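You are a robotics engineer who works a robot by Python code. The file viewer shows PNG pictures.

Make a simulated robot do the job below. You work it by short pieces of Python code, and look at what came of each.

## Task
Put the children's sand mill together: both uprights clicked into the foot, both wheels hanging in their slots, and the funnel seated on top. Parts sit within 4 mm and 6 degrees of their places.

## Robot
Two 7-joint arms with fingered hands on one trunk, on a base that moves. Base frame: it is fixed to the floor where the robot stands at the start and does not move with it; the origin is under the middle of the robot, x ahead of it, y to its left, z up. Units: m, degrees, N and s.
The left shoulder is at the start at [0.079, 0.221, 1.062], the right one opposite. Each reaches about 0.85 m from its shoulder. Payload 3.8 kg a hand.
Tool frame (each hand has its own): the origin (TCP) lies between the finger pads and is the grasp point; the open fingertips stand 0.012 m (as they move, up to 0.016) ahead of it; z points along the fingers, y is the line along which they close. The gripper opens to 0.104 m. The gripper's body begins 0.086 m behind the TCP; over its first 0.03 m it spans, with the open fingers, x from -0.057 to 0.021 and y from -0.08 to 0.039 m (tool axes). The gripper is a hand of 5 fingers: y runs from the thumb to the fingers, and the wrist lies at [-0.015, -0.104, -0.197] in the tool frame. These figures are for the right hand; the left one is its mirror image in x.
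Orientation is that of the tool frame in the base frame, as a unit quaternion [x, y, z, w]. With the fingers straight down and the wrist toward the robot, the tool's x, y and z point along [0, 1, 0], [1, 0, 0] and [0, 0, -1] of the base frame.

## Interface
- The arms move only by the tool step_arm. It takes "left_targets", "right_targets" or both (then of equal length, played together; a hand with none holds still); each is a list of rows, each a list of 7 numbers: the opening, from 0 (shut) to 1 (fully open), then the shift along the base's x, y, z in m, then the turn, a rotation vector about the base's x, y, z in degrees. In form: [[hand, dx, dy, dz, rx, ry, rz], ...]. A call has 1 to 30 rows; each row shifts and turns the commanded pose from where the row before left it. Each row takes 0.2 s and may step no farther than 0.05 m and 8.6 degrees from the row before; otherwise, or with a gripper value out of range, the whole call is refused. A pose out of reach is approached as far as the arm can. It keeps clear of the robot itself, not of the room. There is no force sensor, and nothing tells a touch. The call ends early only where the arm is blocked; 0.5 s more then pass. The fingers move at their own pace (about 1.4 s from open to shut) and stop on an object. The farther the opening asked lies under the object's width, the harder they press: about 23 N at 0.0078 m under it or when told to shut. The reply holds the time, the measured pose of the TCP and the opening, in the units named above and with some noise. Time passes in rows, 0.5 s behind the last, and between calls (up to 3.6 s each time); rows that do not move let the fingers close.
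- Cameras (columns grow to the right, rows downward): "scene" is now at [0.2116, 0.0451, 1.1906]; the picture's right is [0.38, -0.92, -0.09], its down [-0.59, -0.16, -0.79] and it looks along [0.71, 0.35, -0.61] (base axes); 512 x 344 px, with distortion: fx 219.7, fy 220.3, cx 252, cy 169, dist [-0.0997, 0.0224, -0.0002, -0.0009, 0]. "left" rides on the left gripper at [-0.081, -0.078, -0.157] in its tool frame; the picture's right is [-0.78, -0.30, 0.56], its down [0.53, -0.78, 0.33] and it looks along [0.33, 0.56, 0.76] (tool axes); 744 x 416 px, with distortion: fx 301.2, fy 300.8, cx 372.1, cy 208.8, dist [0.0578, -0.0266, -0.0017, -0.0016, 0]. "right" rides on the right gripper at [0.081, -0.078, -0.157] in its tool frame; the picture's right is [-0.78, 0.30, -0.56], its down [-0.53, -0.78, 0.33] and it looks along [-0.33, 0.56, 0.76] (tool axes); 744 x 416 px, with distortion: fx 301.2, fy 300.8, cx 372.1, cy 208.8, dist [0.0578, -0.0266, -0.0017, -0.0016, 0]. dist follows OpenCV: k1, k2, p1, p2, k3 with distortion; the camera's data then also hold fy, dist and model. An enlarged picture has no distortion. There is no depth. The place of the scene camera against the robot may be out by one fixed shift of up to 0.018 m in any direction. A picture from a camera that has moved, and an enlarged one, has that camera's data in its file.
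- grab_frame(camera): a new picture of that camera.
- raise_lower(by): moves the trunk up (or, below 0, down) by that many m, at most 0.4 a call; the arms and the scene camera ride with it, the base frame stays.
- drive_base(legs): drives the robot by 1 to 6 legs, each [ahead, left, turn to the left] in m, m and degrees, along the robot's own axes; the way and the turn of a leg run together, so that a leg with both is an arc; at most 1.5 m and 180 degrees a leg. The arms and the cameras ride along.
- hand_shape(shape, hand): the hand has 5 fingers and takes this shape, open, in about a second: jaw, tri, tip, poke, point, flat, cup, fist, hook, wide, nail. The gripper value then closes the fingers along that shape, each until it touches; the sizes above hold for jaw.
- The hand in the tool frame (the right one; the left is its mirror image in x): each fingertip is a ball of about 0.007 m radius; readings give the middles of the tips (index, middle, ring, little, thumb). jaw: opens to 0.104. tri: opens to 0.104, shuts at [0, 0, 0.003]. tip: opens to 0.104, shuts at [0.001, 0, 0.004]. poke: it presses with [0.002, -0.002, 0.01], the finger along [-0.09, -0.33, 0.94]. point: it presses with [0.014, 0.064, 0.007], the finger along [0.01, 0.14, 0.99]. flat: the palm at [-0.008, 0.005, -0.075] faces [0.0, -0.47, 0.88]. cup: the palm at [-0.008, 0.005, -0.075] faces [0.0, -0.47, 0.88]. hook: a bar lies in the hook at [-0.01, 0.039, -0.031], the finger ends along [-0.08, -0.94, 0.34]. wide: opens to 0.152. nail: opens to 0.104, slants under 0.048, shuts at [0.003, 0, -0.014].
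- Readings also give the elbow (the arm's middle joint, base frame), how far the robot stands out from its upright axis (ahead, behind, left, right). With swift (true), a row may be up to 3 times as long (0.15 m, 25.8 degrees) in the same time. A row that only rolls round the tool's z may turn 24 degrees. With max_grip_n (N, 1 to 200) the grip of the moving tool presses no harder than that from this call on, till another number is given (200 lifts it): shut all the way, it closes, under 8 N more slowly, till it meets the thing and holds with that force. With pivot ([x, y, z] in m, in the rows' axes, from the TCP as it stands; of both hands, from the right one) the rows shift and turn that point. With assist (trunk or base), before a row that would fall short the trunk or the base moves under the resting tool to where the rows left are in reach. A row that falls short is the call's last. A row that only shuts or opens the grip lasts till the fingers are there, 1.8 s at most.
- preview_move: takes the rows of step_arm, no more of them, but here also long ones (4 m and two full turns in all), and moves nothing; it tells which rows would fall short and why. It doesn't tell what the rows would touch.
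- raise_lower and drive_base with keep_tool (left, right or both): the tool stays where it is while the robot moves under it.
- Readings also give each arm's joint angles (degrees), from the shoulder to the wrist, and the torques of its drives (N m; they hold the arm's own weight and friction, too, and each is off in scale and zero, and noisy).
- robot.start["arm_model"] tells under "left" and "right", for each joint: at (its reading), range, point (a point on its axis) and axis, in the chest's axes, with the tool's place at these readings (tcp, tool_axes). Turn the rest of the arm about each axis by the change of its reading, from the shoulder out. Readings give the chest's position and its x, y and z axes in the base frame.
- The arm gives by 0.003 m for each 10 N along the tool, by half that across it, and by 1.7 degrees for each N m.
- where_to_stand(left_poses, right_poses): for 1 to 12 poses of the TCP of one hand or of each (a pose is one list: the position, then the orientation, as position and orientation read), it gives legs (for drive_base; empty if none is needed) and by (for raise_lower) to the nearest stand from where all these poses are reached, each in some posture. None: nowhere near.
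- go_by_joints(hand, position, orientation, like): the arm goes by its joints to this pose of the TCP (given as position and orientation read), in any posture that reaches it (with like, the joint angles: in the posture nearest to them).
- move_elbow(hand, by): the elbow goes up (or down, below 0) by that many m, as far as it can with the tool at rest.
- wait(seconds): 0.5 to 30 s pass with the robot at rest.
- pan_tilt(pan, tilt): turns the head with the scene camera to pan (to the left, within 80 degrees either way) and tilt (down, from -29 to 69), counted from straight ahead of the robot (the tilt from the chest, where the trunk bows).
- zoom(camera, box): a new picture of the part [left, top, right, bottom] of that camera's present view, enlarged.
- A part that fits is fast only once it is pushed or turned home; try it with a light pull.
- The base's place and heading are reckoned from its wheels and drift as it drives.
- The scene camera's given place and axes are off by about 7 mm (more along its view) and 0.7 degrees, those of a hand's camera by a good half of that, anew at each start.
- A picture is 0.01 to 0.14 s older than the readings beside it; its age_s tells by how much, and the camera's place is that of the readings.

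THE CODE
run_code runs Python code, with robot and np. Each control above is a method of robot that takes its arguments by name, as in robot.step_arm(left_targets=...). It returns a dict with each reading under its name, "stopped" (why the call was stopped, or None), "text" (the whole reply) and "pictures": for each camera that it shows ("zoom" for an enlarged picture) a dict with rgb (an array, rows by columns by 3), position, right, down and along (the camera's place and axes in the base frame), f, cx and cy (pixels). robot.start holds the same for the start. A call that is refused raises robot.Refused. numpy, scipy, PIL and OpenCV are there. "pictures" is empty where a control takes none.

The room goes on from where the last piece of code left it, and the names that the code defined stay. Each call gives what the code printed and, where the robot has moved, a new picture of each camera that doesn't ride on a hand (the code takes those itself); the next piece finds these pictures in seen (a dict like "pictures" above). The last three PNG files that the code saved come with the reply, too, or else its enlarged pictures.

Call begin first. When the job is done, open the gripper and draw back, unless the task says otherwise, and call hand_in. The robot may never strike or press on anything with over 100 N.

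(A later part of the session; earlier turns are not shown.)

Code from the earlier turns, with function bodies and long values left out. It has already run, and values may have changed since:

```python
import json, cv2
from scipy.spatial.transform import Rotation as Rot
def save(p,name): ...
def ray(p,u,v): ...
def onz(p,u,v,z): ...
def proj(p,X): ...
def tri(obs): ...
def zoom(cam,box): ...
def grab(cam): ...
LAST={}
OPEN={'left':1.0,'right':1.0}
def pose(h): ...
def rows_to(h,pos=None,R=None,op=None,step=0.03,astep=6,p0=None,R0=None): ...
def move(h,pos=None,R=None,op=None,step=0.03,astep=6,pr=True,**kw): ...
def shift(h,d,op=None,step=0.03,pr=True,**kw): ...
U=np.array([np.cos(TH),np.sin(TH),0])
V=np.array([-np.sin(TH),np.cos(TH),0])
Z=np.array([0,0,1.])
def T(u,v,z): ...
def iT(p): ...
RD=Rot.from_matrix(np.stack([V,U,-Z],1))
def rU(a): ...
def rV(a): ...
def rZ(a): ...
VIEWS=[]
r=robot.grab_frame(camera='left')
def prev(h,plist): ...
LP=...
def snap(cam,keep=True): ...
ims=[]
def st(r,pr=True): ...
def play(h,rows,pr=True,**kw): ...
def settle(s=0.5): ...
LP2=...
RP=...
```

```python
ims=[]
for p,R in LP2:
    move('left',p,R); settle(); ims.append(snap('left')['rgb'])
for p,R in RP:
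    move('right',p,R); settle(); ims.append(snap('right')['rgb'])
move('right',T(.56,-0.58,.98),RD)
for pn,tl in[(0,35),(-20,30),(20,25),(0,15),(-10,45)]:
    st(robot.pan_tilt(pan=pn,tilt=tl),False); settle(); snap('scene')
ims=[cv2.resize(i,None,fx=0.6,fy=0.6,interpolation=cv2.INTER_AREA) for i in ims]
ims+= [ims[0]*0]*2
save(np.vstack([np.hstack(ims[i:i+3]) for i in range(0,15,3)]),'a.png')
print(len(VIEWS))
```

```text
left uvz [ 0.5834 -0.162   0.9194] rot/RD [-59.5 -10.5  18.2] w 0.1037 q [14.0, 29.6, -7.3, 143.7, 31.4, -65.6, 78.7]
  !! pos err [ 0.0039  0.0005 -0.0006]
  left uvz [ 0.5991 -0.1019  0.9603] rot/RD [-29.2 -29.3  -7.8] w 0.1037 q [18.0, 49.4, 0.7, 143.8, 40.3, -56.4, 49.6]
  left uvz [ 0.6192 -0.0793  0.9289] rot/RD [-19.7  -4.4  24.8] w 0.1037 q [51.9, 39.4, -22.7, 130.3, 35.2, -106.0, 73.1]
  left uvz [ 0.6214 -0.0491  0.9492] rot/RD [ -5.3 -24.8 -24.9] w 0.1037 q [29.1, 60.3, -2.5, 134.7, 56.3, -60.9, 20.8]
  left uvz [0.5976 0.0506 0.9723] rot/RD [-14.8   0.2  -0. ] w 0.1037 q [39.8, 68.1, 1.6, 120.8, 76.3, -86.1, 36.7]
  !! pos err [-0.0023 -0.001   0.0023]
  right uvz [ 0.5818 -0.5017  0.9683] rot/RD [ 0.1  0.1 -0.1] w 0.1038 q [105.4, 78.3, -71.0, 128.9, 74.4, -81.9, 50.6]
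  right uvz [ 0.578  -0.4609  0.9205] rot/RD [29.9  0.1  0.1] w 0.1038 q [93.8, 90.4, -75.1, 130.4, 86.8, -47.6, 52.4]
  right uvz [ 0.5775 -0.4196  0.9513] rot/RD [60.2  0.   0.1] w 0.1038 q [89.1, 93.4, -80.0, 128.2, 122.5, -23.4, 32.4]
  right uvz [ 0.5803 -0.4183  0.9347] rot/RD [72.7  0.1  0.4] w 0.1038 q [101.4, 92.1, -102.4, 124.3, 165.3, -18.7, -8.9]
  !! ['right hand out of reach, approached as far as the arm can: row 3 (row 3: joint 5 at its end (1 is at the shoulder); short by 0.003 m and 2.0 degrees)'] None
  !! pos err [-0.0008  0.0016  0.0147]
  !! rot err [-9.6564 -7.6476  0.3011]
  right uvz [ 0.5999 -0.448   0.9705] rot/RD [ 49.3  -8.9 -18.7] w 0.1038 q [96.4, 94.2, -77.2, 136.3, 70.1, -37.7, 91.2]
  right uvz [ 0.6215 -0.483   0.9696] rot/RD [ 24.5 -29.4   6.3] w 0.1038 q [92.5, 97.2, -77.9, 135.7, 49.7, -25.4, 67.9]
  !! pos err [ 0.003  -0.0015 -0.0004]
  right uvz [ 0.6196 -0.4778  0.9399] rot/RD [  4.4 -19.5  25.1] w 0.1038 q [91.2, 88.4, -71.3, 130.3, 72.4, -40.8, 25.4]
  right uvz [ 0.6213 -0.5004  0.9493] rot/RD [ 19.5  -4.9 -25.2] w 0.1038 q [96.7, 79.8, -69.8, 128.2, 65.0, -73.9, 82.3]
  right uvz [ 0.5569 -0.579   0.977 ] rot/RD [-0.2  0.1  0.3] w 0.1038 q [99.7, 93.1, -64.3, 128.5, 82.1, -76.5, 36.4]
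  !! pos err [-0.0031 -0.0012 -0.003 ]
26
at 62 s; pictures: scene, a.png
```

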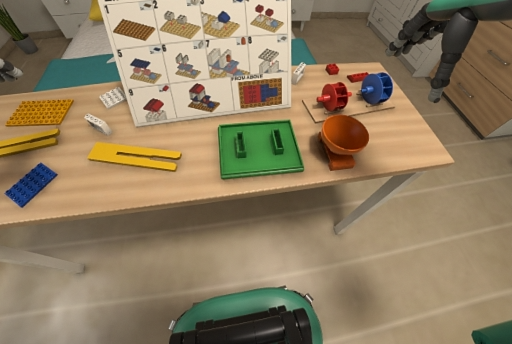

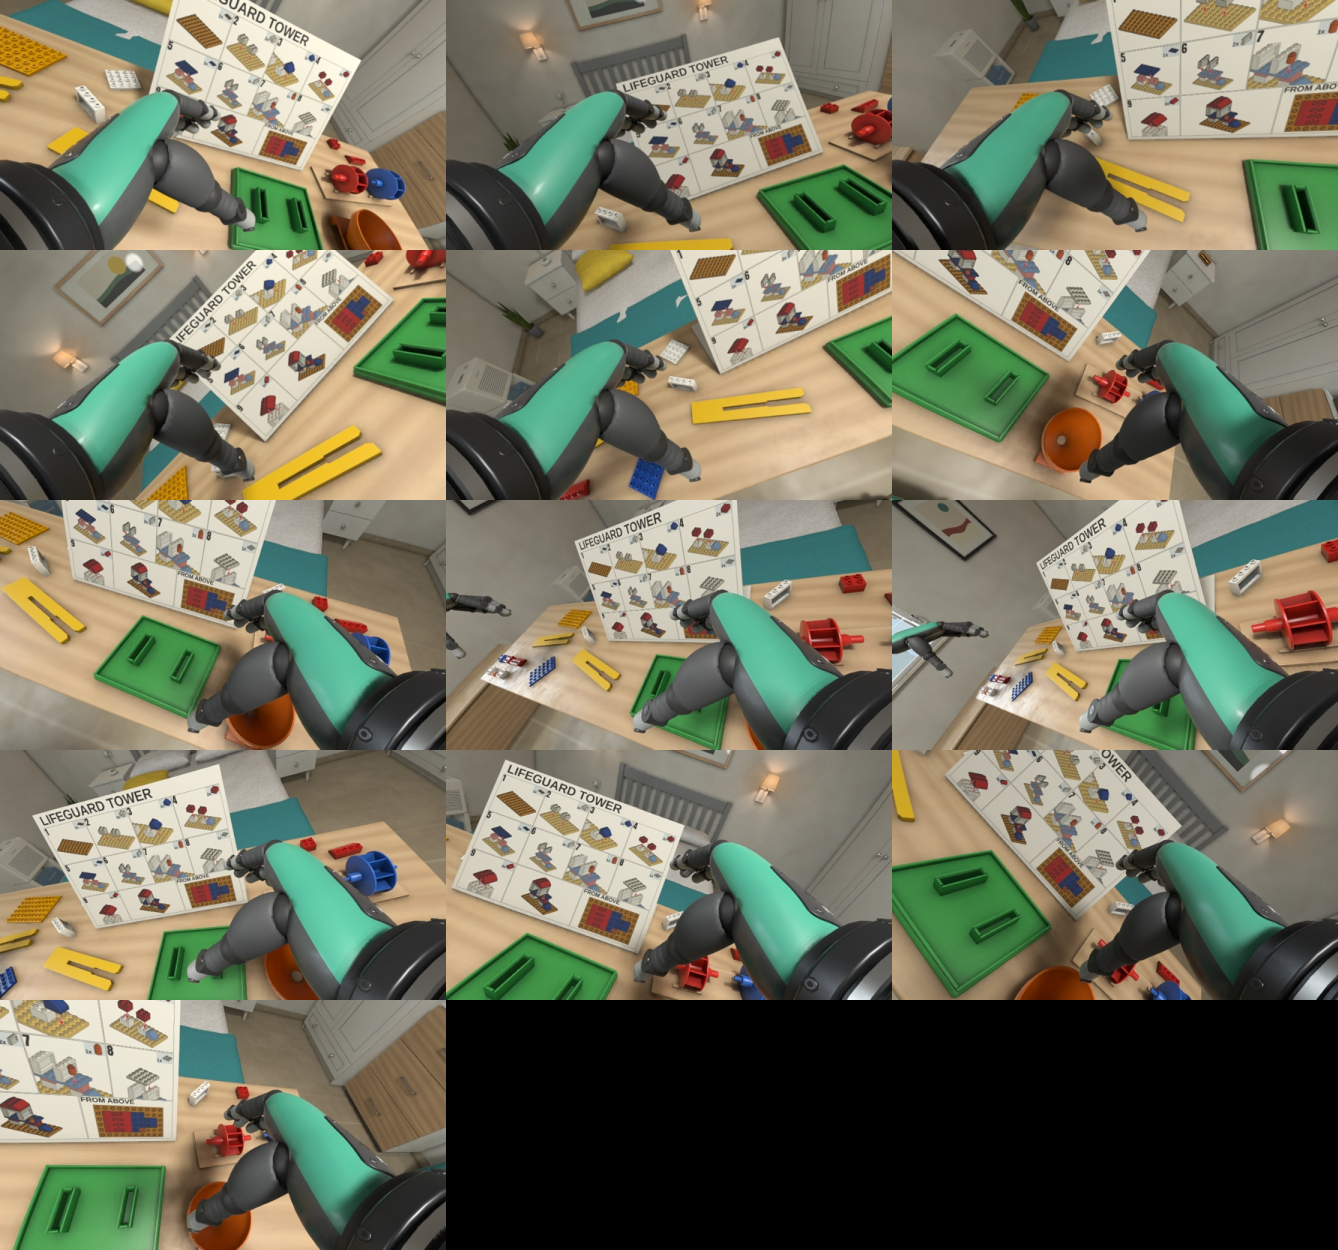

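```python
st(robot.pan_tilt(pan=0,tilt=25),False); settle(1.0); ps=snap('scene')
def axes(p): return np.stack([p['right'],p['down'],p['along']],1).astype(float)
# rough corners from view 0 (scene) and right views
c={'TL':[(VIEWS[0],167,41),(VIEWS[18],(507-446)/.6,(760-750)/.6),(VIEWS[17],33/.6,(815-750)/.6)],
   'TR':[(VIEWS[0],340,38),(VIEWS[18],(685-446)/.6,(826-750)/.6),(VIEWS[17],220/.6,(764-750)/.6)],
   'BL':[(VIEWS[0],181,160),(VIEWS[18],(451-446)/.6,(887-750)/.6),(VIEWS[17],97/.6,(927-750)/.6),(VIEWS[3],448,183)],
   'BR':[(VIEWS[0],332,158),(VIEWS[18],(641-446)/.6,(955-750)/.6),(VIEWS[17],247/.6,(904-750)/.6)]}
C={}
for k,v in c.items():
    X,e=tri(v);C[k]=X;print(k,iT(X),e)
uv=proj(ps,list(C.values()));print(uv)
zc=zoom('scene',[uv[:,0].min()-8,uv[:,1].min()-8,uv[:,0].max()+8,uv[:,1].max()+8]);zc['cam']='scene'
save(zc,'a.png')
```

```text
TL [ 0.8806 -0.0427  1.0022] [0.0157, 0.0077, 0.0081]
TR [ 0.8811 -0.4625  1.0047] [0.0112, 0.0054, 0.006]
BL [ 0.7307 -0.046   0.7438] [0.017, 0.0076, 0.0091, 0.0017]
BR [ 0.7344 -0.4666  0.7404] [0.0122, 0.0082, 0.0076]
[[172.8597  88.0489]
 [334.7719  87.1084]
 [179.3298 200.1752]
 [330.2141 199.6455]]
at 65 s; pictures: scene, a.png
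```

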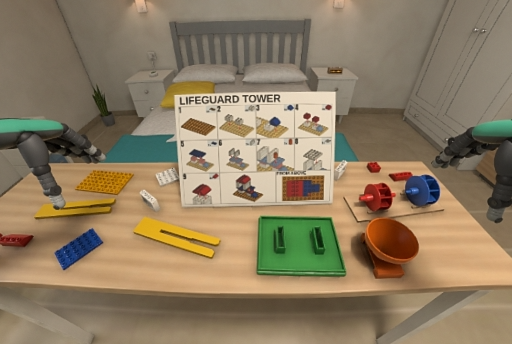

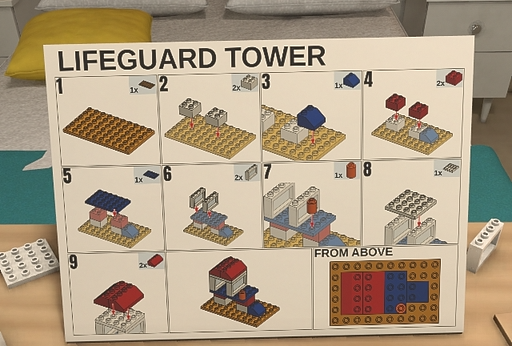

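```python
from scipy.optimize import least_squares
CW,CH=0.42,0.297;SC=1500.
W_,H_=int(CW*SC),int(CH*SC)
Hm=cv2.getPerspectiveTransform(np.float32([[0,0],[W_,0],[W_,H_],[0,H_]]),np.float32([[43,44],[474,36],[463,333],[67,341]]))
tmpl=cv2.warpPerspective(zc['rgb'],Hm,(W_,H_),flags=cv2.INTER_CUBIC|cv2.WARP_INVERSE_MAP)
tg=cv2.GaussianBlur(cv2.cvtColor(tmpl,cv2.COLOR_RGB2GRAY),(0,0),1.3)
feat=cv2.goodFeaturesToTrack(tg,200,0.03,18,blockSize=9)[:,0].astype(int)
feat=feat[(feat[:,0]>24)&(feat[:,0]<W_-24)&(feat[:,1]>24)&(feat[:,1]<H_-24)]
ex=(C['TR']-C['TL']+C['BR']-C['BL']);ex/=np.linalg.norm(ex);ey=(C['BL']-C['TL']+C['BR']-C['TR']);ey-=ex*(ey@ex);ey/=np.linalg.norm(ey)
card=dict(o=C['TL'].copy(),R=Rot.from_matrix(np.stack([ex,ey,np.cross(ex,ey)],1)))
def cardpts(xy,card): return card['o']+card['R'].apply(np.c_[xy/SC,np.zeros(len(xy))])
CAL={k:np.zeros(6) for k in('left','right','scene')}
SOFF=np.zeros(3)
def cor(p,cal=None,soff=None):
    q=dict(p);c=(cal or CAL)[p['cam']];A=axes(p)
    u_,_,vt=np.linalg.svd(A);A=u_@vt
    q['position']=np.array(p['position'])+A@c[:3]
    if p['cam']=='scene': q['position']=q['position']+(SOFF if soff is None else soff)
    B=A@Rot.from_rotvec(c[3:]).as_matrix()
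    q['right'],q['down'],q['along']=B[:,0],B[:,1],B[:,2]
    return q
def match(p,search=45,hw=20,thr=0.75):
    q=cor(p);M=search+hw
    gx,gy=np.meshgrid(np.arange(-M,W_+M),np.arange(-M,H_+M))
    X=cardpts(np.c_[gx.ravel(),gy.ravel()].astype(float),card)
    Xc=(X-q['position'])@axes(q)
    x=Xc[:,0]/Xc[:,2];y=Xc[:,1]/Xc[:,2];r2=x*x+y*y
    D=np.array(q['dist']) if q.get('dist') is not None else np.zeros(5)
    k=1+D[0]*r2+D[1]*r2*r2
    u=q['cx']+q['f']*(x*k+2*D[2]*x*y+D[3]*(r2+2*x*x));v=q['cy']+q.get('fy',q['f'])*(y*k+D[2]*(r2+2*y*y)+2*D[3]*x*y)
    u[(r2>2.6)|(Xc[:,2]<0.02)]=-99
    u=u.reshape(gx.shape).astype(np.float32);v=v.reshape(gx.shape).astype(np.float32)
    im=cv2.remap(cv2.cvtColor(p['rgb'],cv2.COLOR_RGB2GRAY),u,v,cv2.INTER_CUBIC)
    im=cv2.GaussianBlur(im,(0,0),1.0)
    out=[]
    for i,(a,b) in enumerate(feat):
        t=tg[b-hw:b+hw+1,a-hw:a+hw+1];s=im[b:b+2*M+1,a:a+2*M+1]
        r=cv2.matchTemplate(s,t,cv2.TM_CCOEFF_NORMED);_,mx,_,(j,k_)=cv2.minMaxLoc(r)
        if mx<thr or j in(0,2*search) or k_ in(0,2*search): continue
        dj=0.5*(r[k_,j-1]-r[k_,j+1])/(r[k_,j-1]-2*r[k_,j]+r[k_,j+1]);dk=0.5*(r[k_-1,j]-r[k_+1,j])/(r[k_-1,j]-2*r[k_,j]+r[k_+1,j])
        out.append([i,a+j-search+dj,b+k_-search+dk])
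    if len(out)<8: return None
    out=np.array(out);idx=out[:,0].astype(int)
    _,m=cv2.findHomography(feat[idx].astype(float),out[:,1:],cv2.RANSAC,2.0);m=m[:,0]>0
    if m.sum()<8: return None
    return idx[m],proj(q,cardpts(out[m,1:],card))
MT=[match(p) for p in VIEWS]
print(len(feat),[(p['cam'][0],0 if m is None else len(m[0])) for p,m in zip(VIEWS,MT)])
```

```text
167 [('s', 162), ('r', 45), ('l', 46), ('l', 45), ('l', 46), ('l', 99), ('l', 118), ('l', 87), ('l', 147), ('l', 156), ('l', 82), ('l', 153), ('l', 77), ('r', 56), ('r', 110), ('r', 137), ('r', 133), ('r', 161), ('r', 162), ('r', 126), ('r', 80), ('s', 163), ('s', 164), ('s', 166), ('s', 163), ('s', 143), ('s', 162)]
at 65 s; pictures: none, as the robot has not moved
```

```python
def solveBA():
    global card,SOFF
    use=[i for i,m in enumerate(MT) if m is not None]
    nv=len(use)
    def unpack(x):
        cal={'left':x[0:6],'right':x[6:12],'scene':x[12:18]};so=x[18:21]
        cd=dict(o=card['o']+x[21:24],R=Rot.from_rotvec(x[24:27])*card['R'])
        return cal,so,cd,x[27:32],x[32:].reshape(nv,6)
    def warp(xy,h):
        a=(xy-[W_/2,H_/2]);w=1+h[3]*a[:,0]/W_+h[4]*a[:,1]/W_
        return np.c_[a[:,0]*(1+h[0])+h[2]*a[:,1],a[:,1]*(1+h[1])]/w[:,None]+[W_/2,H_/2]
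    def res(x,det=False):
        cal,so,cd,h,pv=unpack(x);out=[];X=cardpts(warp(feat.astype(float),h),cd)
        for n,i in enumerate(use):
            q=cor(VIEWS[i],cal,so);q['position']=q['position']+pv[n,:3];Rr=Rot.from_rotvec(pv[n,3:])
            for k in('right','down','along'):q[k]=Rr.apply(q[k])
            out.append(((proj(q,X[MT[i][0]])-MT[i][1])/0.4).ravel())
        if det: return out
        out+=[pv[:,:3].ravel()/0.0005,pv[:,3:].ravel()/np.radians(0.1),x[0:3]/0.004,x[6:9]/0.004,x[12:15]/0.007,x[3:6]/0.008,x[9:12]/0.008,x[15:18]/0.012,so/0.012,h/0.01]
        return np.concatenate(out)
    x0=np.r_[CAL['left'],CAL['right'],CAL['scene'],SOFF,np.zeros(11+6*nv)]
    s=least_squares(res,x0,x_scale=0.001,loss='soft_l1',f_scale=2,max_nfev=30)
    cal,so,cd,h,pv=unpack(s.x)
    for n,(i,e) in enumerate(zip(use,res(s.x,True))): print(i,VIEWS[i]['cam'],len(e)//2,round(0.4*e.std(),2),(iT(pv[n,:3])*1000).round(1),np.degrees(iT(pv[n,3:])).round(2))
    CAL.update(cal);SOFF=so;card=cd
    sd=np.sqrt(np.diag(np.linalg.inv(s.jac.T@s.jac)))
    for j,k in enumerate(CAL): print(k,(CAL[k][:3]*1000).round(1),np.degrees(CAL[k][3:]).round(2),'sd',(sd[6*j:6*j+3]*1000).round(1))
    print('soff',iT(so),'card',iT(cd['o']),'h',h)
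    return warp(feat.astype(float),h)
import time;t0=time.time()
featw=solveBA();print(time.time()-t0)
MT=[match(p,search=14,thr=0.7) for p in VIEWS]
featw=solveBA()
```

```text
0 scene 162 0.07 [-0. -0.  0.] [-0. -0.  0.]
1 right 45 0.11 [ 0.2  0.3 -0. ] [ 0.06 -0.05  0.05]
2 left 46 0.18 [-0.4  0.4  0.1] [0.01 0.08 0.07]
3 left 45 0.25 [-0.  -0.2 -0.4] [0.07 0.02 0.  ]
4 left 46 0.19 [-0.6  0.1  0.4] [-0.05 -0.03  0.02]
5 left 99 0.09 [0.1 0.2 0.3] [ 0.1  -0.06  0.  ]
6 left 118 0.1 [0.  0.  0.2] [-0.08  0.01  0.02]
7 left 87 0.13 [ 0.4 -0.   0.1] [-0.03  0.01 -0.  ]
8 left 147 0.08 [ 0.2 -0.1 -0.5] [-0.    0.08 -0.  ]
9 left 156 0.09 [ 0.7 -0.9  0.1] [-0.08 -0.03 -0.05]
10 left 82 0.13 [0.  0.8 0.1] [ 0.07  0.02 -0.05]
11 left 153 0.09 [-0.4  0.6 -0.1] [ 0.01  0.01 -0.07]
12 left 77 0.17 [ 0.1 -0.4 -0.1] [-0.02 -0.06 -0.02]
13 right 56 0.21 [-0.1 -0.1 -0.1] [ 0.03  0.   -0.08]
14 right 110 0.08 [ 0.3 -0.4  0.2] [-0.08 -0.08 -0.02]
15 right 137 0.07 [ 0.4 -0.2  0.8] [ 0.01 -0.08 -0.01]
16 right 133 0.09 [ 0.4  0.5 -0.1] [-0.06  0.02 -0.01]
17 right 161 0.06 [-0.1 -0.1 -0.1] [-0.04  0.01  0.06]
18 right 162 0.07 [-0.1  0.1 -1.1] [ 0.14  0.15 -0.  ]
19 right 126 0.09 [-0.6  0.  -0.1] [-0.04  0.09  0.03]
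20 right 80 0.15 [-0.3 -0.6  0. ] [-0.03  0.   -0.  ]
21 scene 163 0.07 [-0. -0. -0.] [-0.01 -0.    0.  ]
22 scene 164 0.07 [0.  0.  0.1] [ 0.03 -0.02 -0.03]
23 scene 166 0.07 [ 0.   0.  -0.1] [-0.02  0.02  0.03]
24 scene 163 0.07 [-0. -0. -0.] [-0.    0.    0.01]
25 scene 143 0.07 [0. 0. 0.] [ 0.   -0.02 -0.01]
26 scene 162 0.07 [-0.  0.  0.] [-0.  0.  0.]
left [ 1.1  2.2 -0.7] [ 0.73  0.04 -0.15] sd [0.5 0.5 0.5]
right [3.4 0.8 2.6] [-0.27 -0.13 -0.17] sd [0.5 0.5 0.6]
scene [ 1.6 -3.1 -3.9] [ 0.19 -0.45  0.68] sd [1.3 1.5 1.7]
soff [0.0109 0.0004 0.0064] card [ 0.8787 -0.0448  1.0046] h [-0.0086  0.0063  0.006  -0.0015  0.0074]
29.201941967010498
0 scene 163 0.06 [-0. -0.  0.] [-0. -0.  0.]
1 right 45 0.09 [ 0.2  0.3 -0. ] [ 0.06 -0.05  0.05]
2 left 46 0.18 [-0.4  0.4  0.1] [0.02 0.08 0.07]
3 left 44 0.25 [-0.  -0.2 -0.4] [0.07 0.02 0.01]
4 left 50 0.22 [-0.7  0.1  0.4] [-0.06 -0.04  0.01]
5 left 99 0.14 [-0.   0.3  0.2] [ 0.09 -0.07  0.01]
6 left 119 0.1 [0.  0.  0.2] [-0.08  0.01  0.02]
7 left 87 0.13 [0.4 0.  0.2] [-0.03  0.01 -0.01]
8 left 148 0.08 [ 0.3 -0.1 -0.5] [-0.01  0.08 -0.01]
9 left 156 0.09 [ 0.7 -0.9  0.1] [-0.08 -0.02 -0.05]
10 left 82 0.11 [-0.1  0.7  0.1] [ 0.08  0.01 -0.04]
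11 left 153 0.07 [-0.4  0.6 -0. ] [ 0.02  0.01 -0.07]
12 left 80 0.12 [ 0.2 -0.4 -0.2] [-0.02 -0.06 -0.02]
13 right 57 0.22 [-0.1 -0.1 -0.1] [ 0.03  0.   -0.08]
14 right 111 0.08 [ 0.4 -0.4  0.2] [-0.08 -0.07 -0.02]
15 right 136 0.07 [ 0.3 -0.2  0.8] [ 0.01 -0.08 -0.02]
16 right 135 0.09 [ 0.4  0.5 -0.1] [-0.06  0.02 -0.01]
17 right 161 0.06 [-0.1 -0.1 -0.1] [-0.03  0.01  0.06]
18 right 163 0.07 [-0.1  0.1 -1.1] [ 0.15  0.16 -0.  ]
19 right 126 0.09 [-0.6 -0.  -0.1] [-0.04  0.08  0.04]
20 right 80 0.16 [-0.3 -0.5  0. ] [-0.04 -0.    0.  ]
21 scene 165 0.07 [-0. -0. -0.] [-0.01 -0.    0.  ]
22 scene 167 0.06 [ 0.  -0.   0.1] [ 0.02 -0.02 -0.03]
23 scene 166 0.05 [ 0.  0. -0.] [-0.02  0.01  0.03]
24 scene 166 0.07 [-0. -0. -0.] [-0.   -0.    0.01]
25 scene 144 0.06 [0.1 0.  0. ] [ 0.01 -0.02 -0.02]
26 scene 164 0.06 [-0.  0. -0.] [-0.01  0.    0.  ]
left [ 1.1  2.2 -0.7] [ 0.73  0.04 -0.14] sd [0.5 0.5 0.5]
right [3.5 0.8 2.6] [-0.26 -0.15 -0.17] sd [0.5 0.5 0.6]
scene [ 1.5 -3.1 -3.9] [ 0.18 -0.46  0.69] sd [1.3 1.5 1.7]
soff [0.0109 0.0004 0.0064] card [ 0.8786 -0.0448  1.0046] h [-0.0086  0.0063  0.0061 -0.0015  0.0073]
at 65 s; pictures: none, as the robot has not moved
```

```python
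def zoomat(cam,X,size,ref=None):
    p=cor(ref if ref is not None else snap(cam,False))
    u,v=proj(p,X)[0];d=np.linalg.norm(np.array(X)-p['position'])
    Hh,Ww=p['rgb'].shape[:2]
    q=proj(p,[np.array(X)+size/2*p['down'],np.array(X)-size/2*p['down']]);h=np.linalg.norm(q[0]-q[1])/2
    h=min(max(h,Hh/12+0.5),Hh/2-1);w=h*Ww/Hh
    u=np.clip(u,w,Ww-w);v=np.clip(v,h,Hh-h)
    z=zoom(cam,[int(round(a)) for a in(u-w,v-h,u+w,v+h)]);z['cam']=cam;z['rd']=dict(LAST)
    return cor(z)
def big(p,s=2,grid=True,lines=None,pts=None):
    im=cv2.resize(p['rgb'],None,fx=s,fy=s,interpolation=cv2.INTER_CUBIC).copy()
    f=lambda a:tuple(int(round(((x+0.5)*s-0.5)*16)) for x in a)
    if lines is not None:
        for a,b in lines:
            uv=proj(p,np.linspace(a,b,6))
            if np.abs(uv).max()>5000: continue
            for k in range(5): cv2.line(im,f(uv[k]),f(uv[k+1]),(255,0,255),1,cv2.LINE_AA,4)
    if pts is not None:
        for a in proj(p,pts): cv2.circle(im,f(a),40,(0,255,255),1,cv2.LINE_AA,4)
    return im
def px(u,v,s=2): return (u+0.5)/s-0.5,(v+0.5)/s-0.5
move('left',T(.62,0.02,.90),rZ(-18)*RD);settle(1.5)
a1=zoomat('left',T(.635,-0.058,.74),0.14)
a2=zoomat('scene',T(.635,-0.058,.74),0.16)
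save(big(a1),'a.png');save(big(a2),'b.png')
```

```text
left uvz [0.62   0.0197 0.8991] rot/RD [ -0.2   0.1 -18. ] w 0.1037 q [45.4, 62.4, -16.4, 120.3, 64.9, -81.7, 18.8]
at 67 s; pictures: scene, a.png, b.png
```

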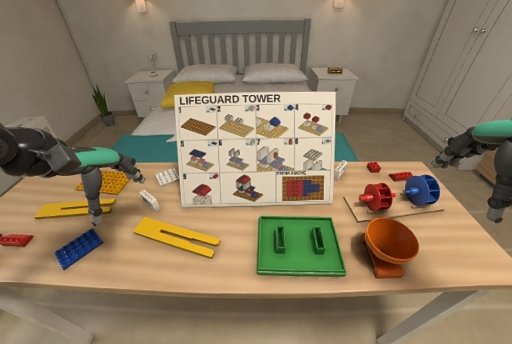

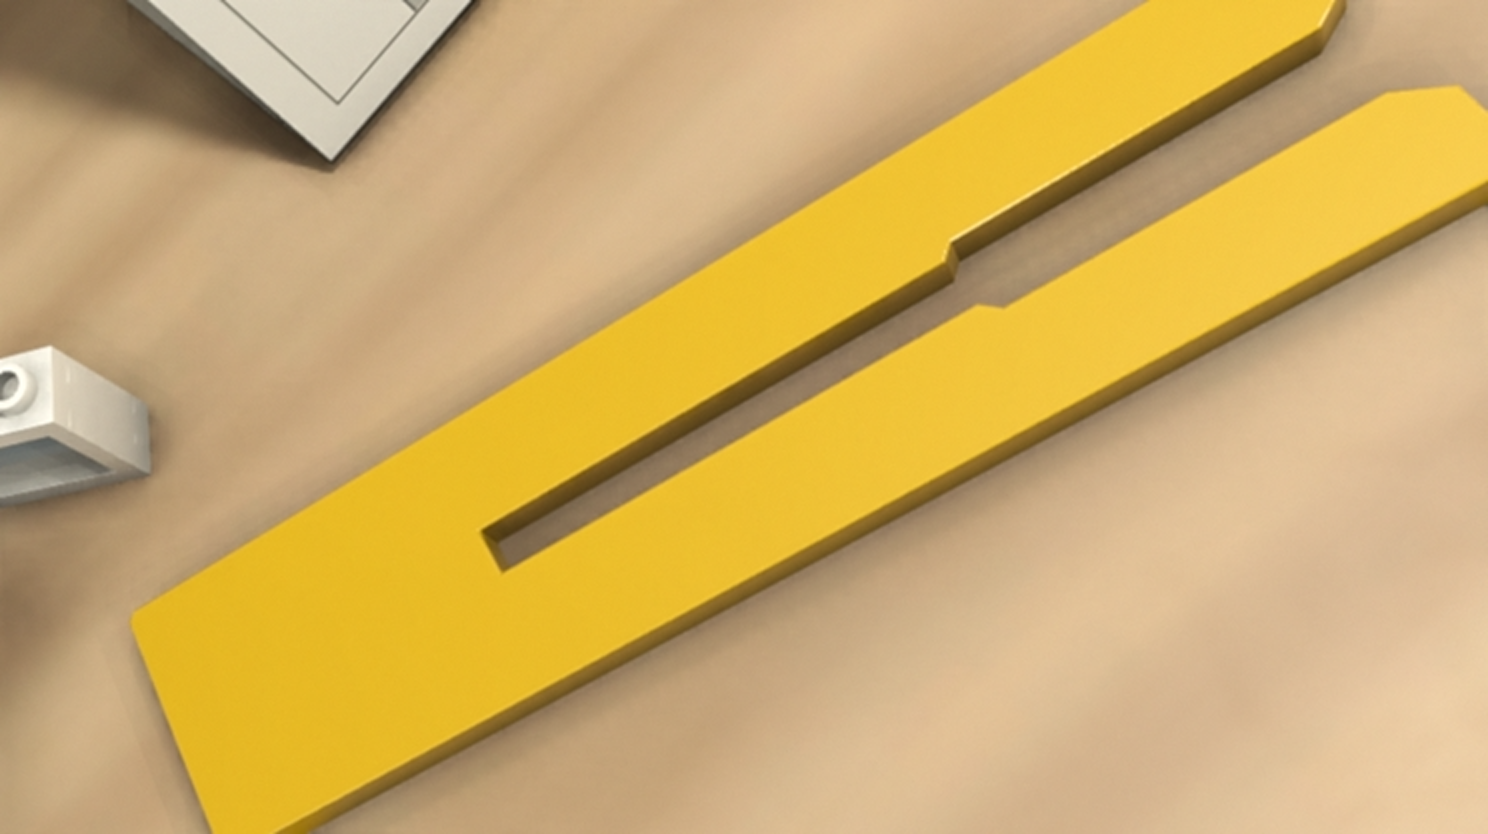

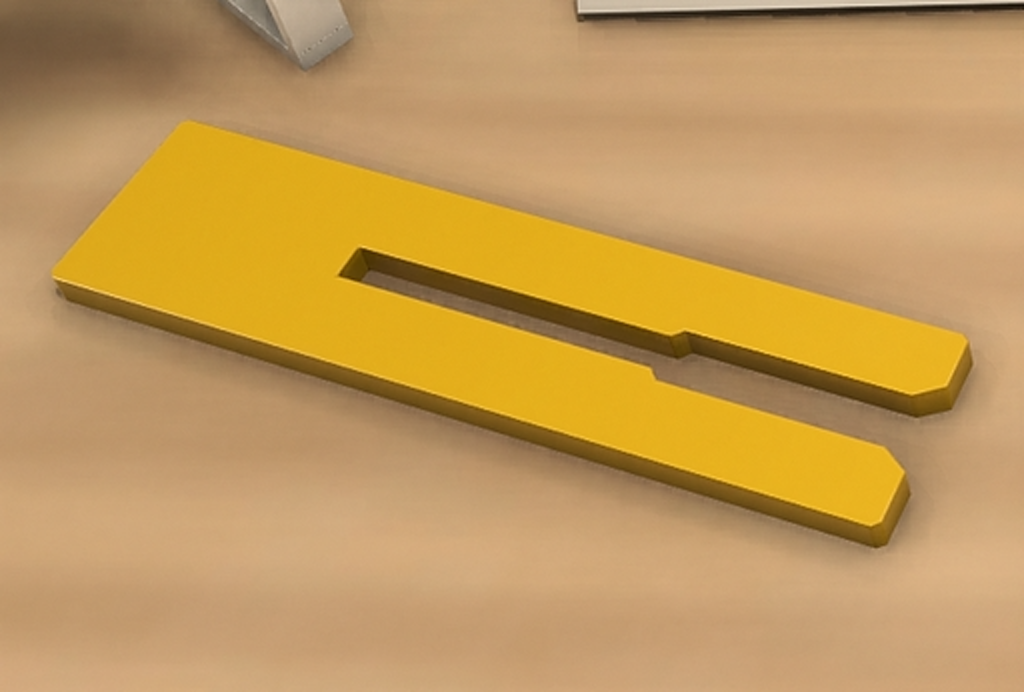

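```python
pts={'slotF':((482,531),(359,247)),'slotN':((502,573),(338,277)),'stepF0':((942,263),(670,337)),'stepF1':((950,241),(686,331)),'stepN0':((977,304),(650,367)),'stepN1':((1003,308),(656,380)),'mouthF':((1317,31),(915,394)),'mouthN':((1388,93),(884,446)),'mouthN2':((1456,86),(905,473)),'baseF':((133,613),(188,121)),'mouthFb':((1322,52),(919,417)),'stepF1b':((958,262),(692,353))}
Q={}
for k,(a,b) in pts.items():
    X,e=tri([(a1,*px(*a)),(a2,*px(*b))]);Q[k]=X;print(k,iT(X),e)
zt=np.mean([Q[k][2] for k in list(Q)[:10]])
for k,uv in dict(baseN=(53,277),baseN2=(53,270),baseF2=(180,124),topN=(873,526),topN2=(883,521),topF=(962,335),topF2=(968,343)).items():
    Q[k]=onz(a2,*px(*uv),zt)
e1=(Q['mouthF']+Q['mouthN']-Q['slotF']-Q['slotN']);e1[2]=0;e1/=np.linalg.norm(e1);e2=np.cross(Z,e1);o=(Q['slotF']+Q['slotN'])/2
for k in Q: print(k,np.round(1000*np.array([(Q[k]-o)@e1,(Q[k]-o)@e2,Q[k][2]]),1))
print(iT(o),np.degrees(np.arctan2(e2@V,e2@U)))
```

```text
slotF [ 0.6539 -0.0132  0.7466] [0.0003, 0.0003]
slotN [ 0.6466 -0.0102  0.745 ] [0.0002, 0.0002]
stepF0 [ 0.6284 -0.0952  0.746 ] [0.0, 0.0]
stepF1 [ 0.6298 -0.0987  0.7462] [0.0, 0.0]
stepN0 [ 0.6196 -0.0927  0.7473] [0.0001, 0.0001]
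stepN1 [ 0.6166 -0.0945  0.7465] [0.0001, 0.0001]
mouthF [ 0.6126 -0.1549  0.7454] [0.0005, 0.0005]
mouthN [ 0.5983 -0.1502  0.7479] [0.0002, 0.0002]
mouthN2 [ 0.5926 -0.1556  0.7468] [0.0, 0.0]
baseF [0.695  0.0452 0.7448] [0.0002, 0.0002]
mouthFb [ 0.6118 -0.1551  0.7377] [0.0001, 0.0001]
stepF1b [ 0.6297 -0.0985  0.7373] [0.0, 0.0]
slotF [  0.4   4.  746.6]
slotN [ -0.4  -4.  745. ]
stepF0 [ 86.2   4.5 746. ]
stepF1 [ 89.1   6.9 746.2]
stepN0 [ 86.5  -4.7 747.3]
stepN1 [ 89.2  -6.9 746.5]
mouthF [147.9   7.5 745.4]
mouthN [147.7  -7.5 747.9]
mouthN2 [154.7 -11.3 746.8]
baseF [-67.8  25.4 744.8]
mouthFb [148.4   6.9 737.7]
stepF1b [ 89.    6.7 737.3]
baseN [-66.2 -24.6 746.3]
baseN2 [-67.7 -23.  746.3]
baseF2 [-67.9  23.3 746.3]
topN [153.1 -24.6 746.3]
topN2 [154.7 -22.9 746.3]
topF [152.2  25.  746.3]
topF2 [154.4  23.4 746.3]
[ 0.6503 -0.0117  0.7458] -17.655842822662176
at 67 s; pictures: none, as the robot has not moved
```

```python
ZT=0.738
UP1=dict(o=Q['slotF']*0+o-0.068*e1,e1=e1.copy(),e2=e2.copy())
move('right',T(.66,-0.47,.88),rZ(-10)*rU(5)*RD);settle(1.5)
b1=zoomat('right',T(.612,-0.362,.76),0.13)
b2=zoomat('scene',T(.612,-0.362,.76),0.11)
save(big(b1),'a.png');save(big(b2),'b.png')
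```

```text
right uvz [ 0.6603 -0.4693  0.8845] rot/RD [  4.8  -0.1 -10.1] w 0.1038 q [96.0, 64.8, -77.4, 116.8, 58.6, -75.1, 65.5]
  !! pos err [-0.0002  0.0008  0.0045]
at 70 s; pictures: scene, a.png, b.png
```

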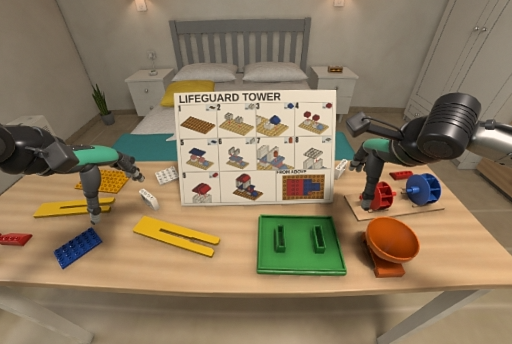

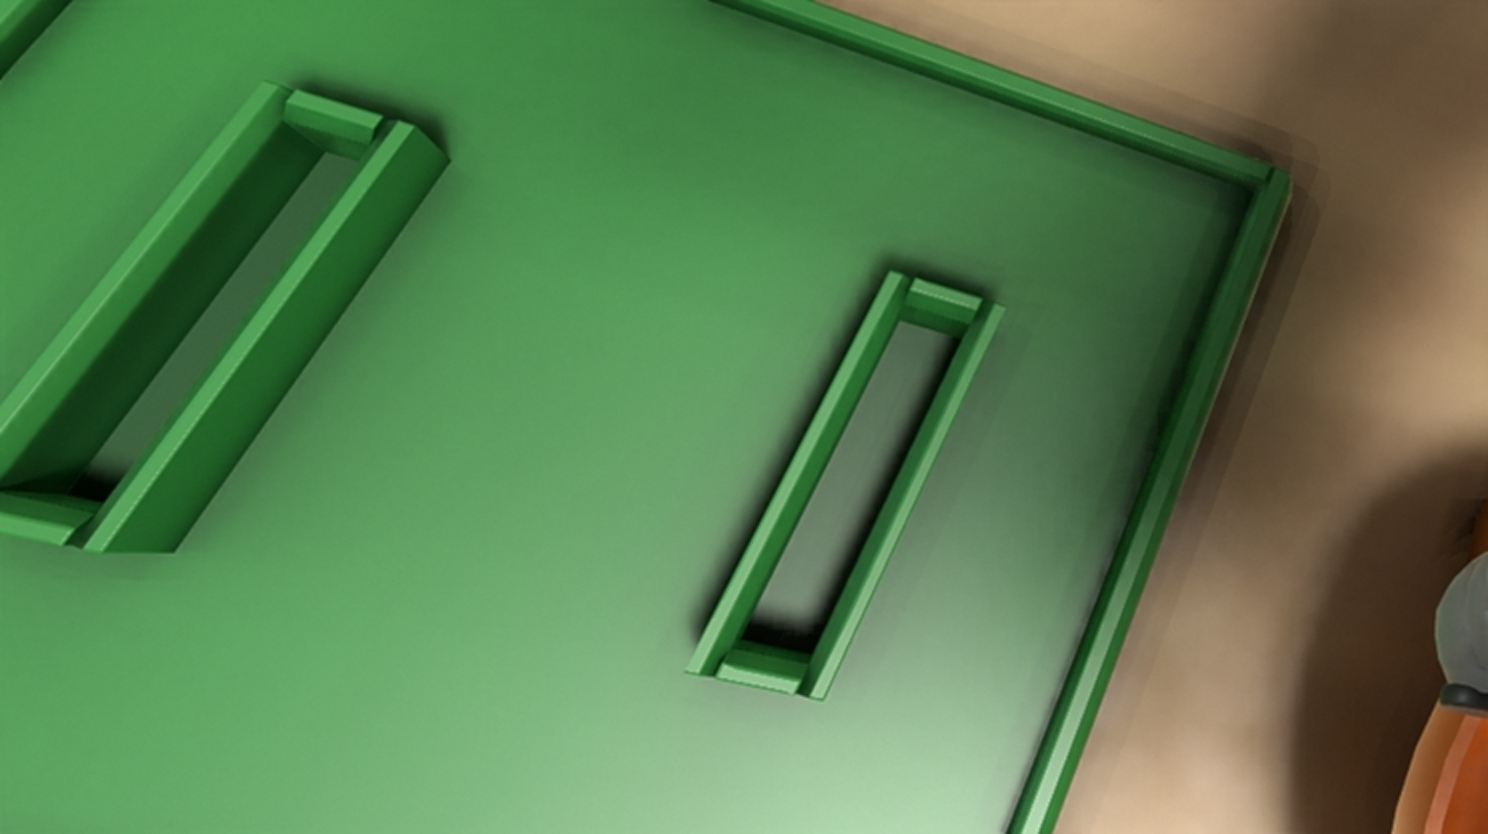

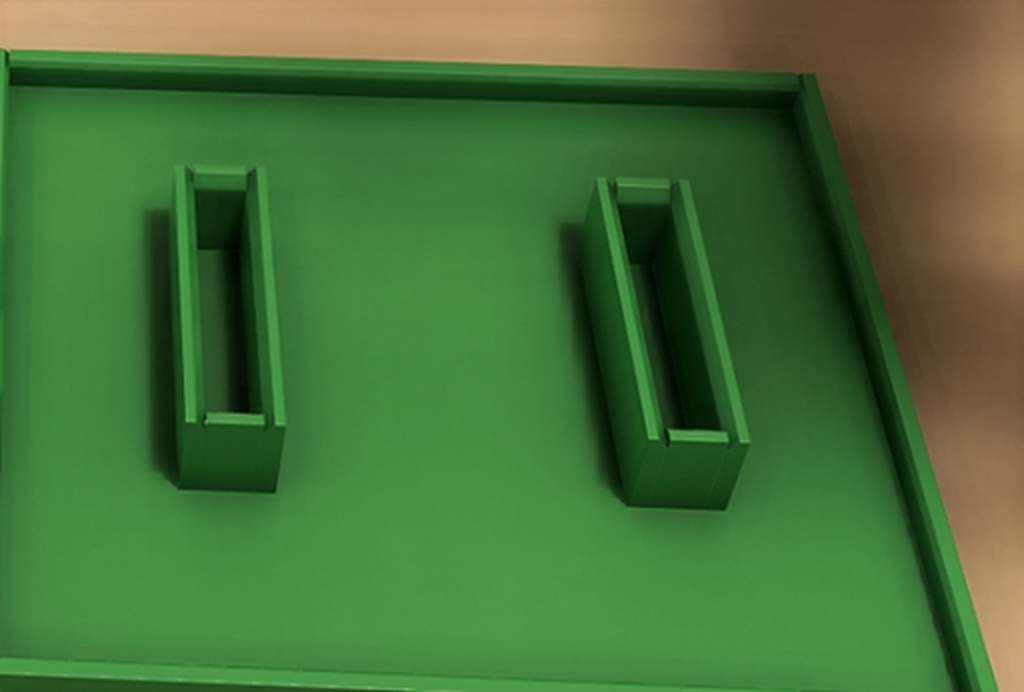

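```python
pts={'R_FL':((890,270),(596,178)),'R_FR':((1005,307),(689,181)),'R_NL':((685,672),(647,440)),'R_NR':((823,700),(749,443)),
'L_FL':((264,82),(175,165)),'L_FR':((415,126),(265,168)),'L_NR':((102,551),(285,426)),'L_NRb':((175,552),(276,492)),
'R_endFL':((914,277),(617,178)),'R_endFR':((982,298),(668,180)),'R_endNL':((718,677),(669,441)),'R_endNR':((795,693),(728,443)),
'R_floorFR':((957,338),(652,265)),'L_floorFL':((326,153),(197,249)),'rimFR':((1288,172),(815,74))}
Q={}
for k,(a,b) in pts.items():
    X,e=tri([(b1,*px(*a)),(b2,*px(*b))]);Q[k]=X;print(k,iT(X),e)
print(LAST['chest position'],LAST['chest axes'])
```

```text
R_FL [ 0.6374 -0.3841  0.777 ] [0.0005, 0.0005]
R_FR [ 0.6362 -0.4027  0.7774] [0.0005, 0.0005]
R_NL [ 0.5788 -0.3808  0.7768] [0.0002, 0.0002]
R_NR [ 0.5778 -0.3994  0.7771] [0.0002, 0.0002]
L_FL [ 0.6415 -0.2984  0.7777] [0.0005, 0.0005]
L_FR [ 0.6408 -0.3169  0.7772] [0.0005, 0.0005]
L_NR [ 0.5824 -0.3136  0.7775] [0.0005, 0.0005]
L_NRb [ 0.5823 -0.3139  0.7542] [0.0004, 0.0004]
R_endFL [ 0.6371 -0.388   0.7775] [0.0007, 0.0007]
R_endFR [ 0.6368 -0.3987  0.7769] [0.0004, 0.0004]
R_endNL [ 0.5787 -0.385   0.7764] [0.0001, 0.0001]
R_endNR [ 0.5781 -0.3956  0.7767] [0.0003, 0.0003]
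R_floorFR [ 0.6323 -0.398   0.7543] [0.0008, 0.0008]
L_floorFL [ 0.6368 -0.3033  0.7561] [0.0011, 0.0011]
rimFR [ 0.6761 -0.4435  0.7608] [0.0005, 0.0005]
[0.2616, -0.1093, 1.0709] [[0.7697, 0.5894, -0.2451], [-0.608, 0.794, 0.0], [0.1946, 0.149, 0.9695]]
at 70 s; pictures: none, as the robot has not moved
```

```python
SOCK={'R':T(.6076,-0.3918,.777),'L':T(.6117,-0.3060,.777)};FYAW=-3.0
move('right',T(.60,-0.56,.96),RD)
for op in(0.8,0.7,0.6,0.5,0.45,0.4,0.3):
    shift('left',[0,0,0],op=op,pr=False);settle()
    print(op,LAST['left_gripper_width'],np.round(np.array(LAST['left_fingertips'])*1000,1).tolist())
    if op==0.5:
        p,R=pose('left');c1=zoomat('left',p,0.11);c2=zoomat('scene',p,0.13)
        tips=p+R.apply(LAST['left_fingertips'])
        save(big(c1,pts=tips),'a.png');save(big(c2,pts=tips),'b.png')
```

```text
right uvz [ 0.6006 -0.5641  0.9597] rot/RD [0.1 0.1 0.1] w 0.1038 q [100.5, 84.4, -68.8, 122.5, 76.4, -75.7, 38.8]
  !! pos err [ 0.0029 -0.0029 -0.0003]
0.8 0.0837 [[-5.4, 47.8, 4.2], [11.4, 48.7, 3.4], [26.7, 50.2, -0.1], [43.6, 49.9, -14.9], [0.3, -50.7, 2.2]]
0.7 0.0731 [[-6.4, 43.8, 4.8], [10.3, 44.1, 3.7], [27.1, 44.2, 0.5], [42.3, 41.3, -12.3], [0.1, -43.8, 3.6]]
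0.6 0.0624 [[-5.6, 38.2, 3.7], [11.5, 37.8, 3.9], [26.8, 38.8, 0.3], [41.0, 34.8, -10.1], [1.1, -38.4, 3.1]]
0.5 0.0521 [[-6.0, 32.6, 4.2], [11.1, 33.2, 3.6], [26.7, 33.4, 0.1], [42.5, 36.5, -11.5], [0.1, -33.7, 3.0]]
0.45 0.0462 [[-6.3, 31.1, 3.8], [11.2, 30.6, 3.7], [27.3, 31.1, 0.2], [43.0, 32.9, -11.8], [0.5, -31.3, 3.3]]
0.4 0.0408 [[-6.9, 27.9, 3.9], [11.6, 27.5, 3.7], [27.0, 29.1, 0.1], [43.1, 31.5, -12.1], [0.6, -28.2, 3.0]]
0.3 0.0297 [[-6.6, 21.5, 4.4], [11.6, 22.3, 4.2], [27.6, 22.7, -0.5], [42.4, 25.3, -12.0], [-1.1, -22.3, 2.7]]
at 82 s; pictures: scene, a.png, b.png
```

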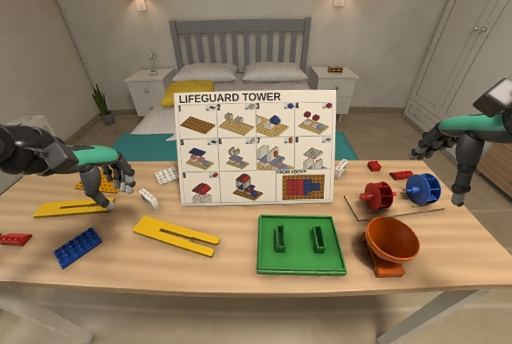

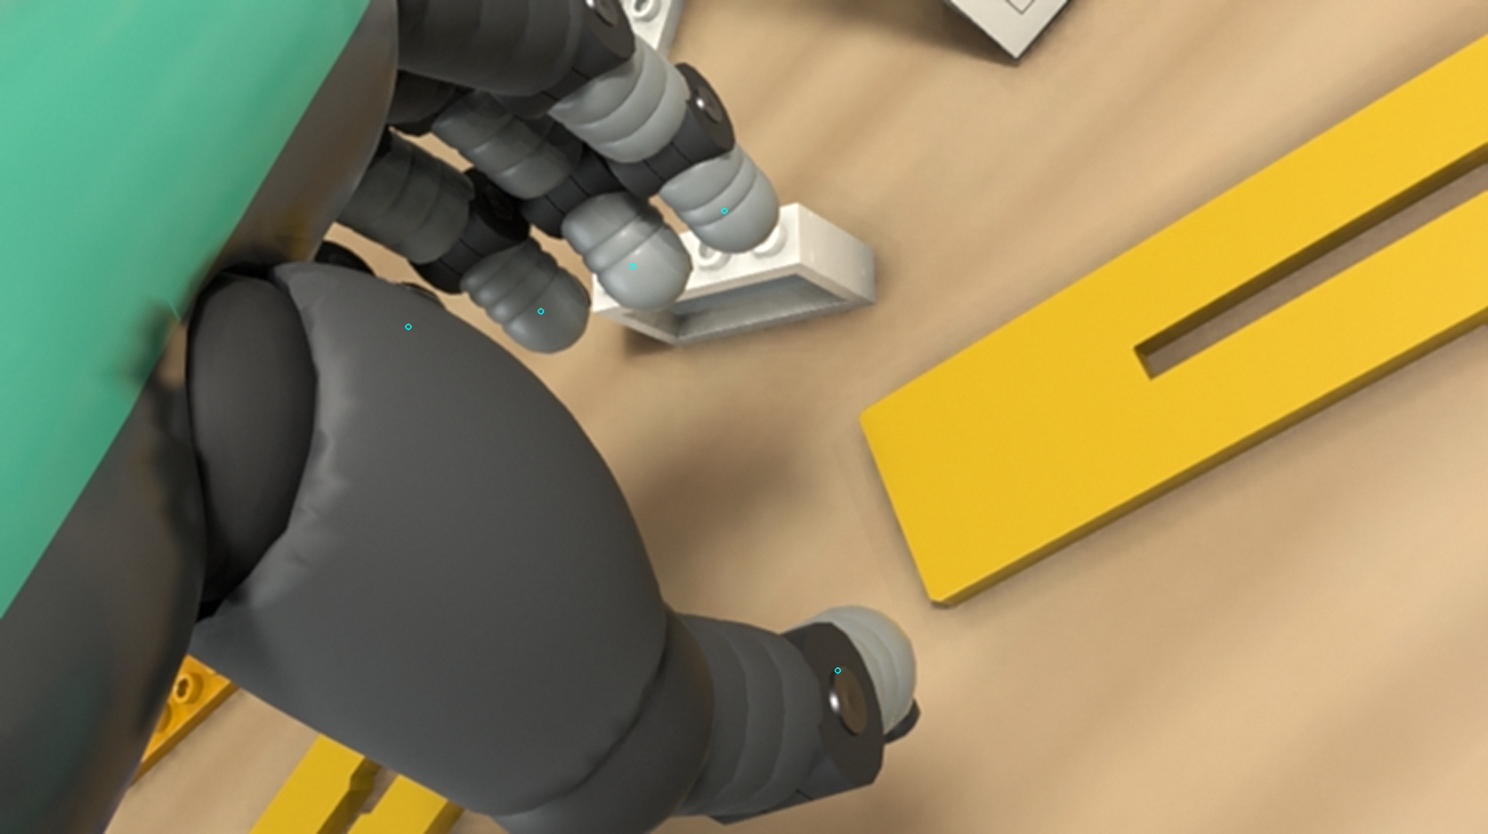

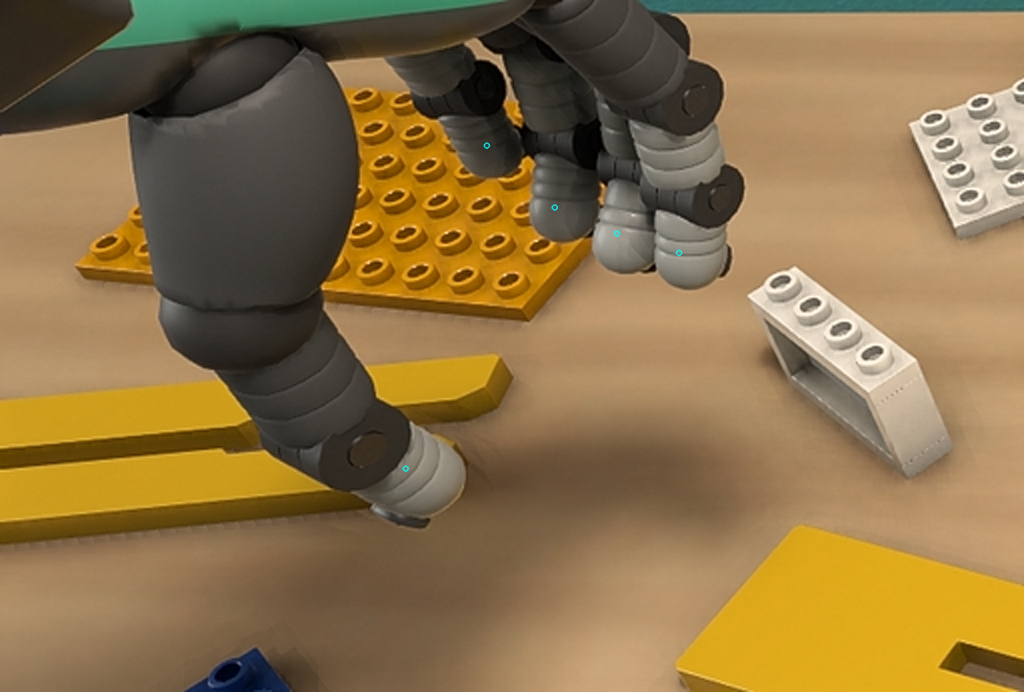

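```python
def fine(h,pos,R=None,n=3,tol=0.0006,**kw):
    for i in range(n):
        settle();p,Rr=pose(h)
        e=np.array(pos)-p;ea=0 if R is None else np.degrees((R*Rr.inv()).magnitude())
        if np.linalg.norm(e)<tol and ea<0.25: break
        play(h,rows_to(h,pos,R),False,**kw)
    p,Rr=pose(h);print('  fine',h,iT(p),'err mm',(iT(p-pos)*1000).round(1),'' if R is None else np.degrees(iT((Rr*R.inv()).as_rotvec())).round(2),'w',LAST[h+'_gripper_width'])
def Rgrasp(e1):
    x=-e1;z=-Z;return Rot.from_matrix(np.stack([x,np.cross(z,x),z],1))
G1=UP1['o']+0.108*UP1['e1'];RG1=Rgrasp(UP1['e1'])
print(iT(G1))
g=G1.copy();g[2]=0.82
move('left',g,RG1,op=0.68)
g[2]=0.765
move('left',g,RG1,step=0.015);fine('left',g,RG1)
p,R=pose('left');c1=zoomat('left',p,0.13);c2=zoomat('scene',p,0.13)
tips=p+R.apply(LAST['left_fingertips'])
save(big(c1,pts=tips),'a.png');save(big(c2,pts=tips),'b.png');print(LAST['left_joint torques'])
```

```text
[ 0.6381 -0.0498  0.7458]
  left uvz [ 0.6408 -0.0495  0.8208] rot/RD [ -0.2   0.1 -18. ] w 0.0715 q [46.1, 50.8, -29.5, 118.0, 48.5, -78.2, 24.3]
  left uvz [ 0.6373 -0.0509  0.7654] rot/RD [ -0.1   0.2 -17.5] w 0.0715 q [39.8, 50.7, -31.6, 116.6, 43.1, -71.2, 25.0]
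  fine left [ 0.6393 -0.0495  0.7641] err mm [ 1.2  0.4 -0.9] [-0.07  0.22 -0.25] w 0.0715
[10.02, 5.46, 6.76, 3.51, -0.23, 0.85, 0.13]
at 88 s; pictures: scene, a.png, b.png
```

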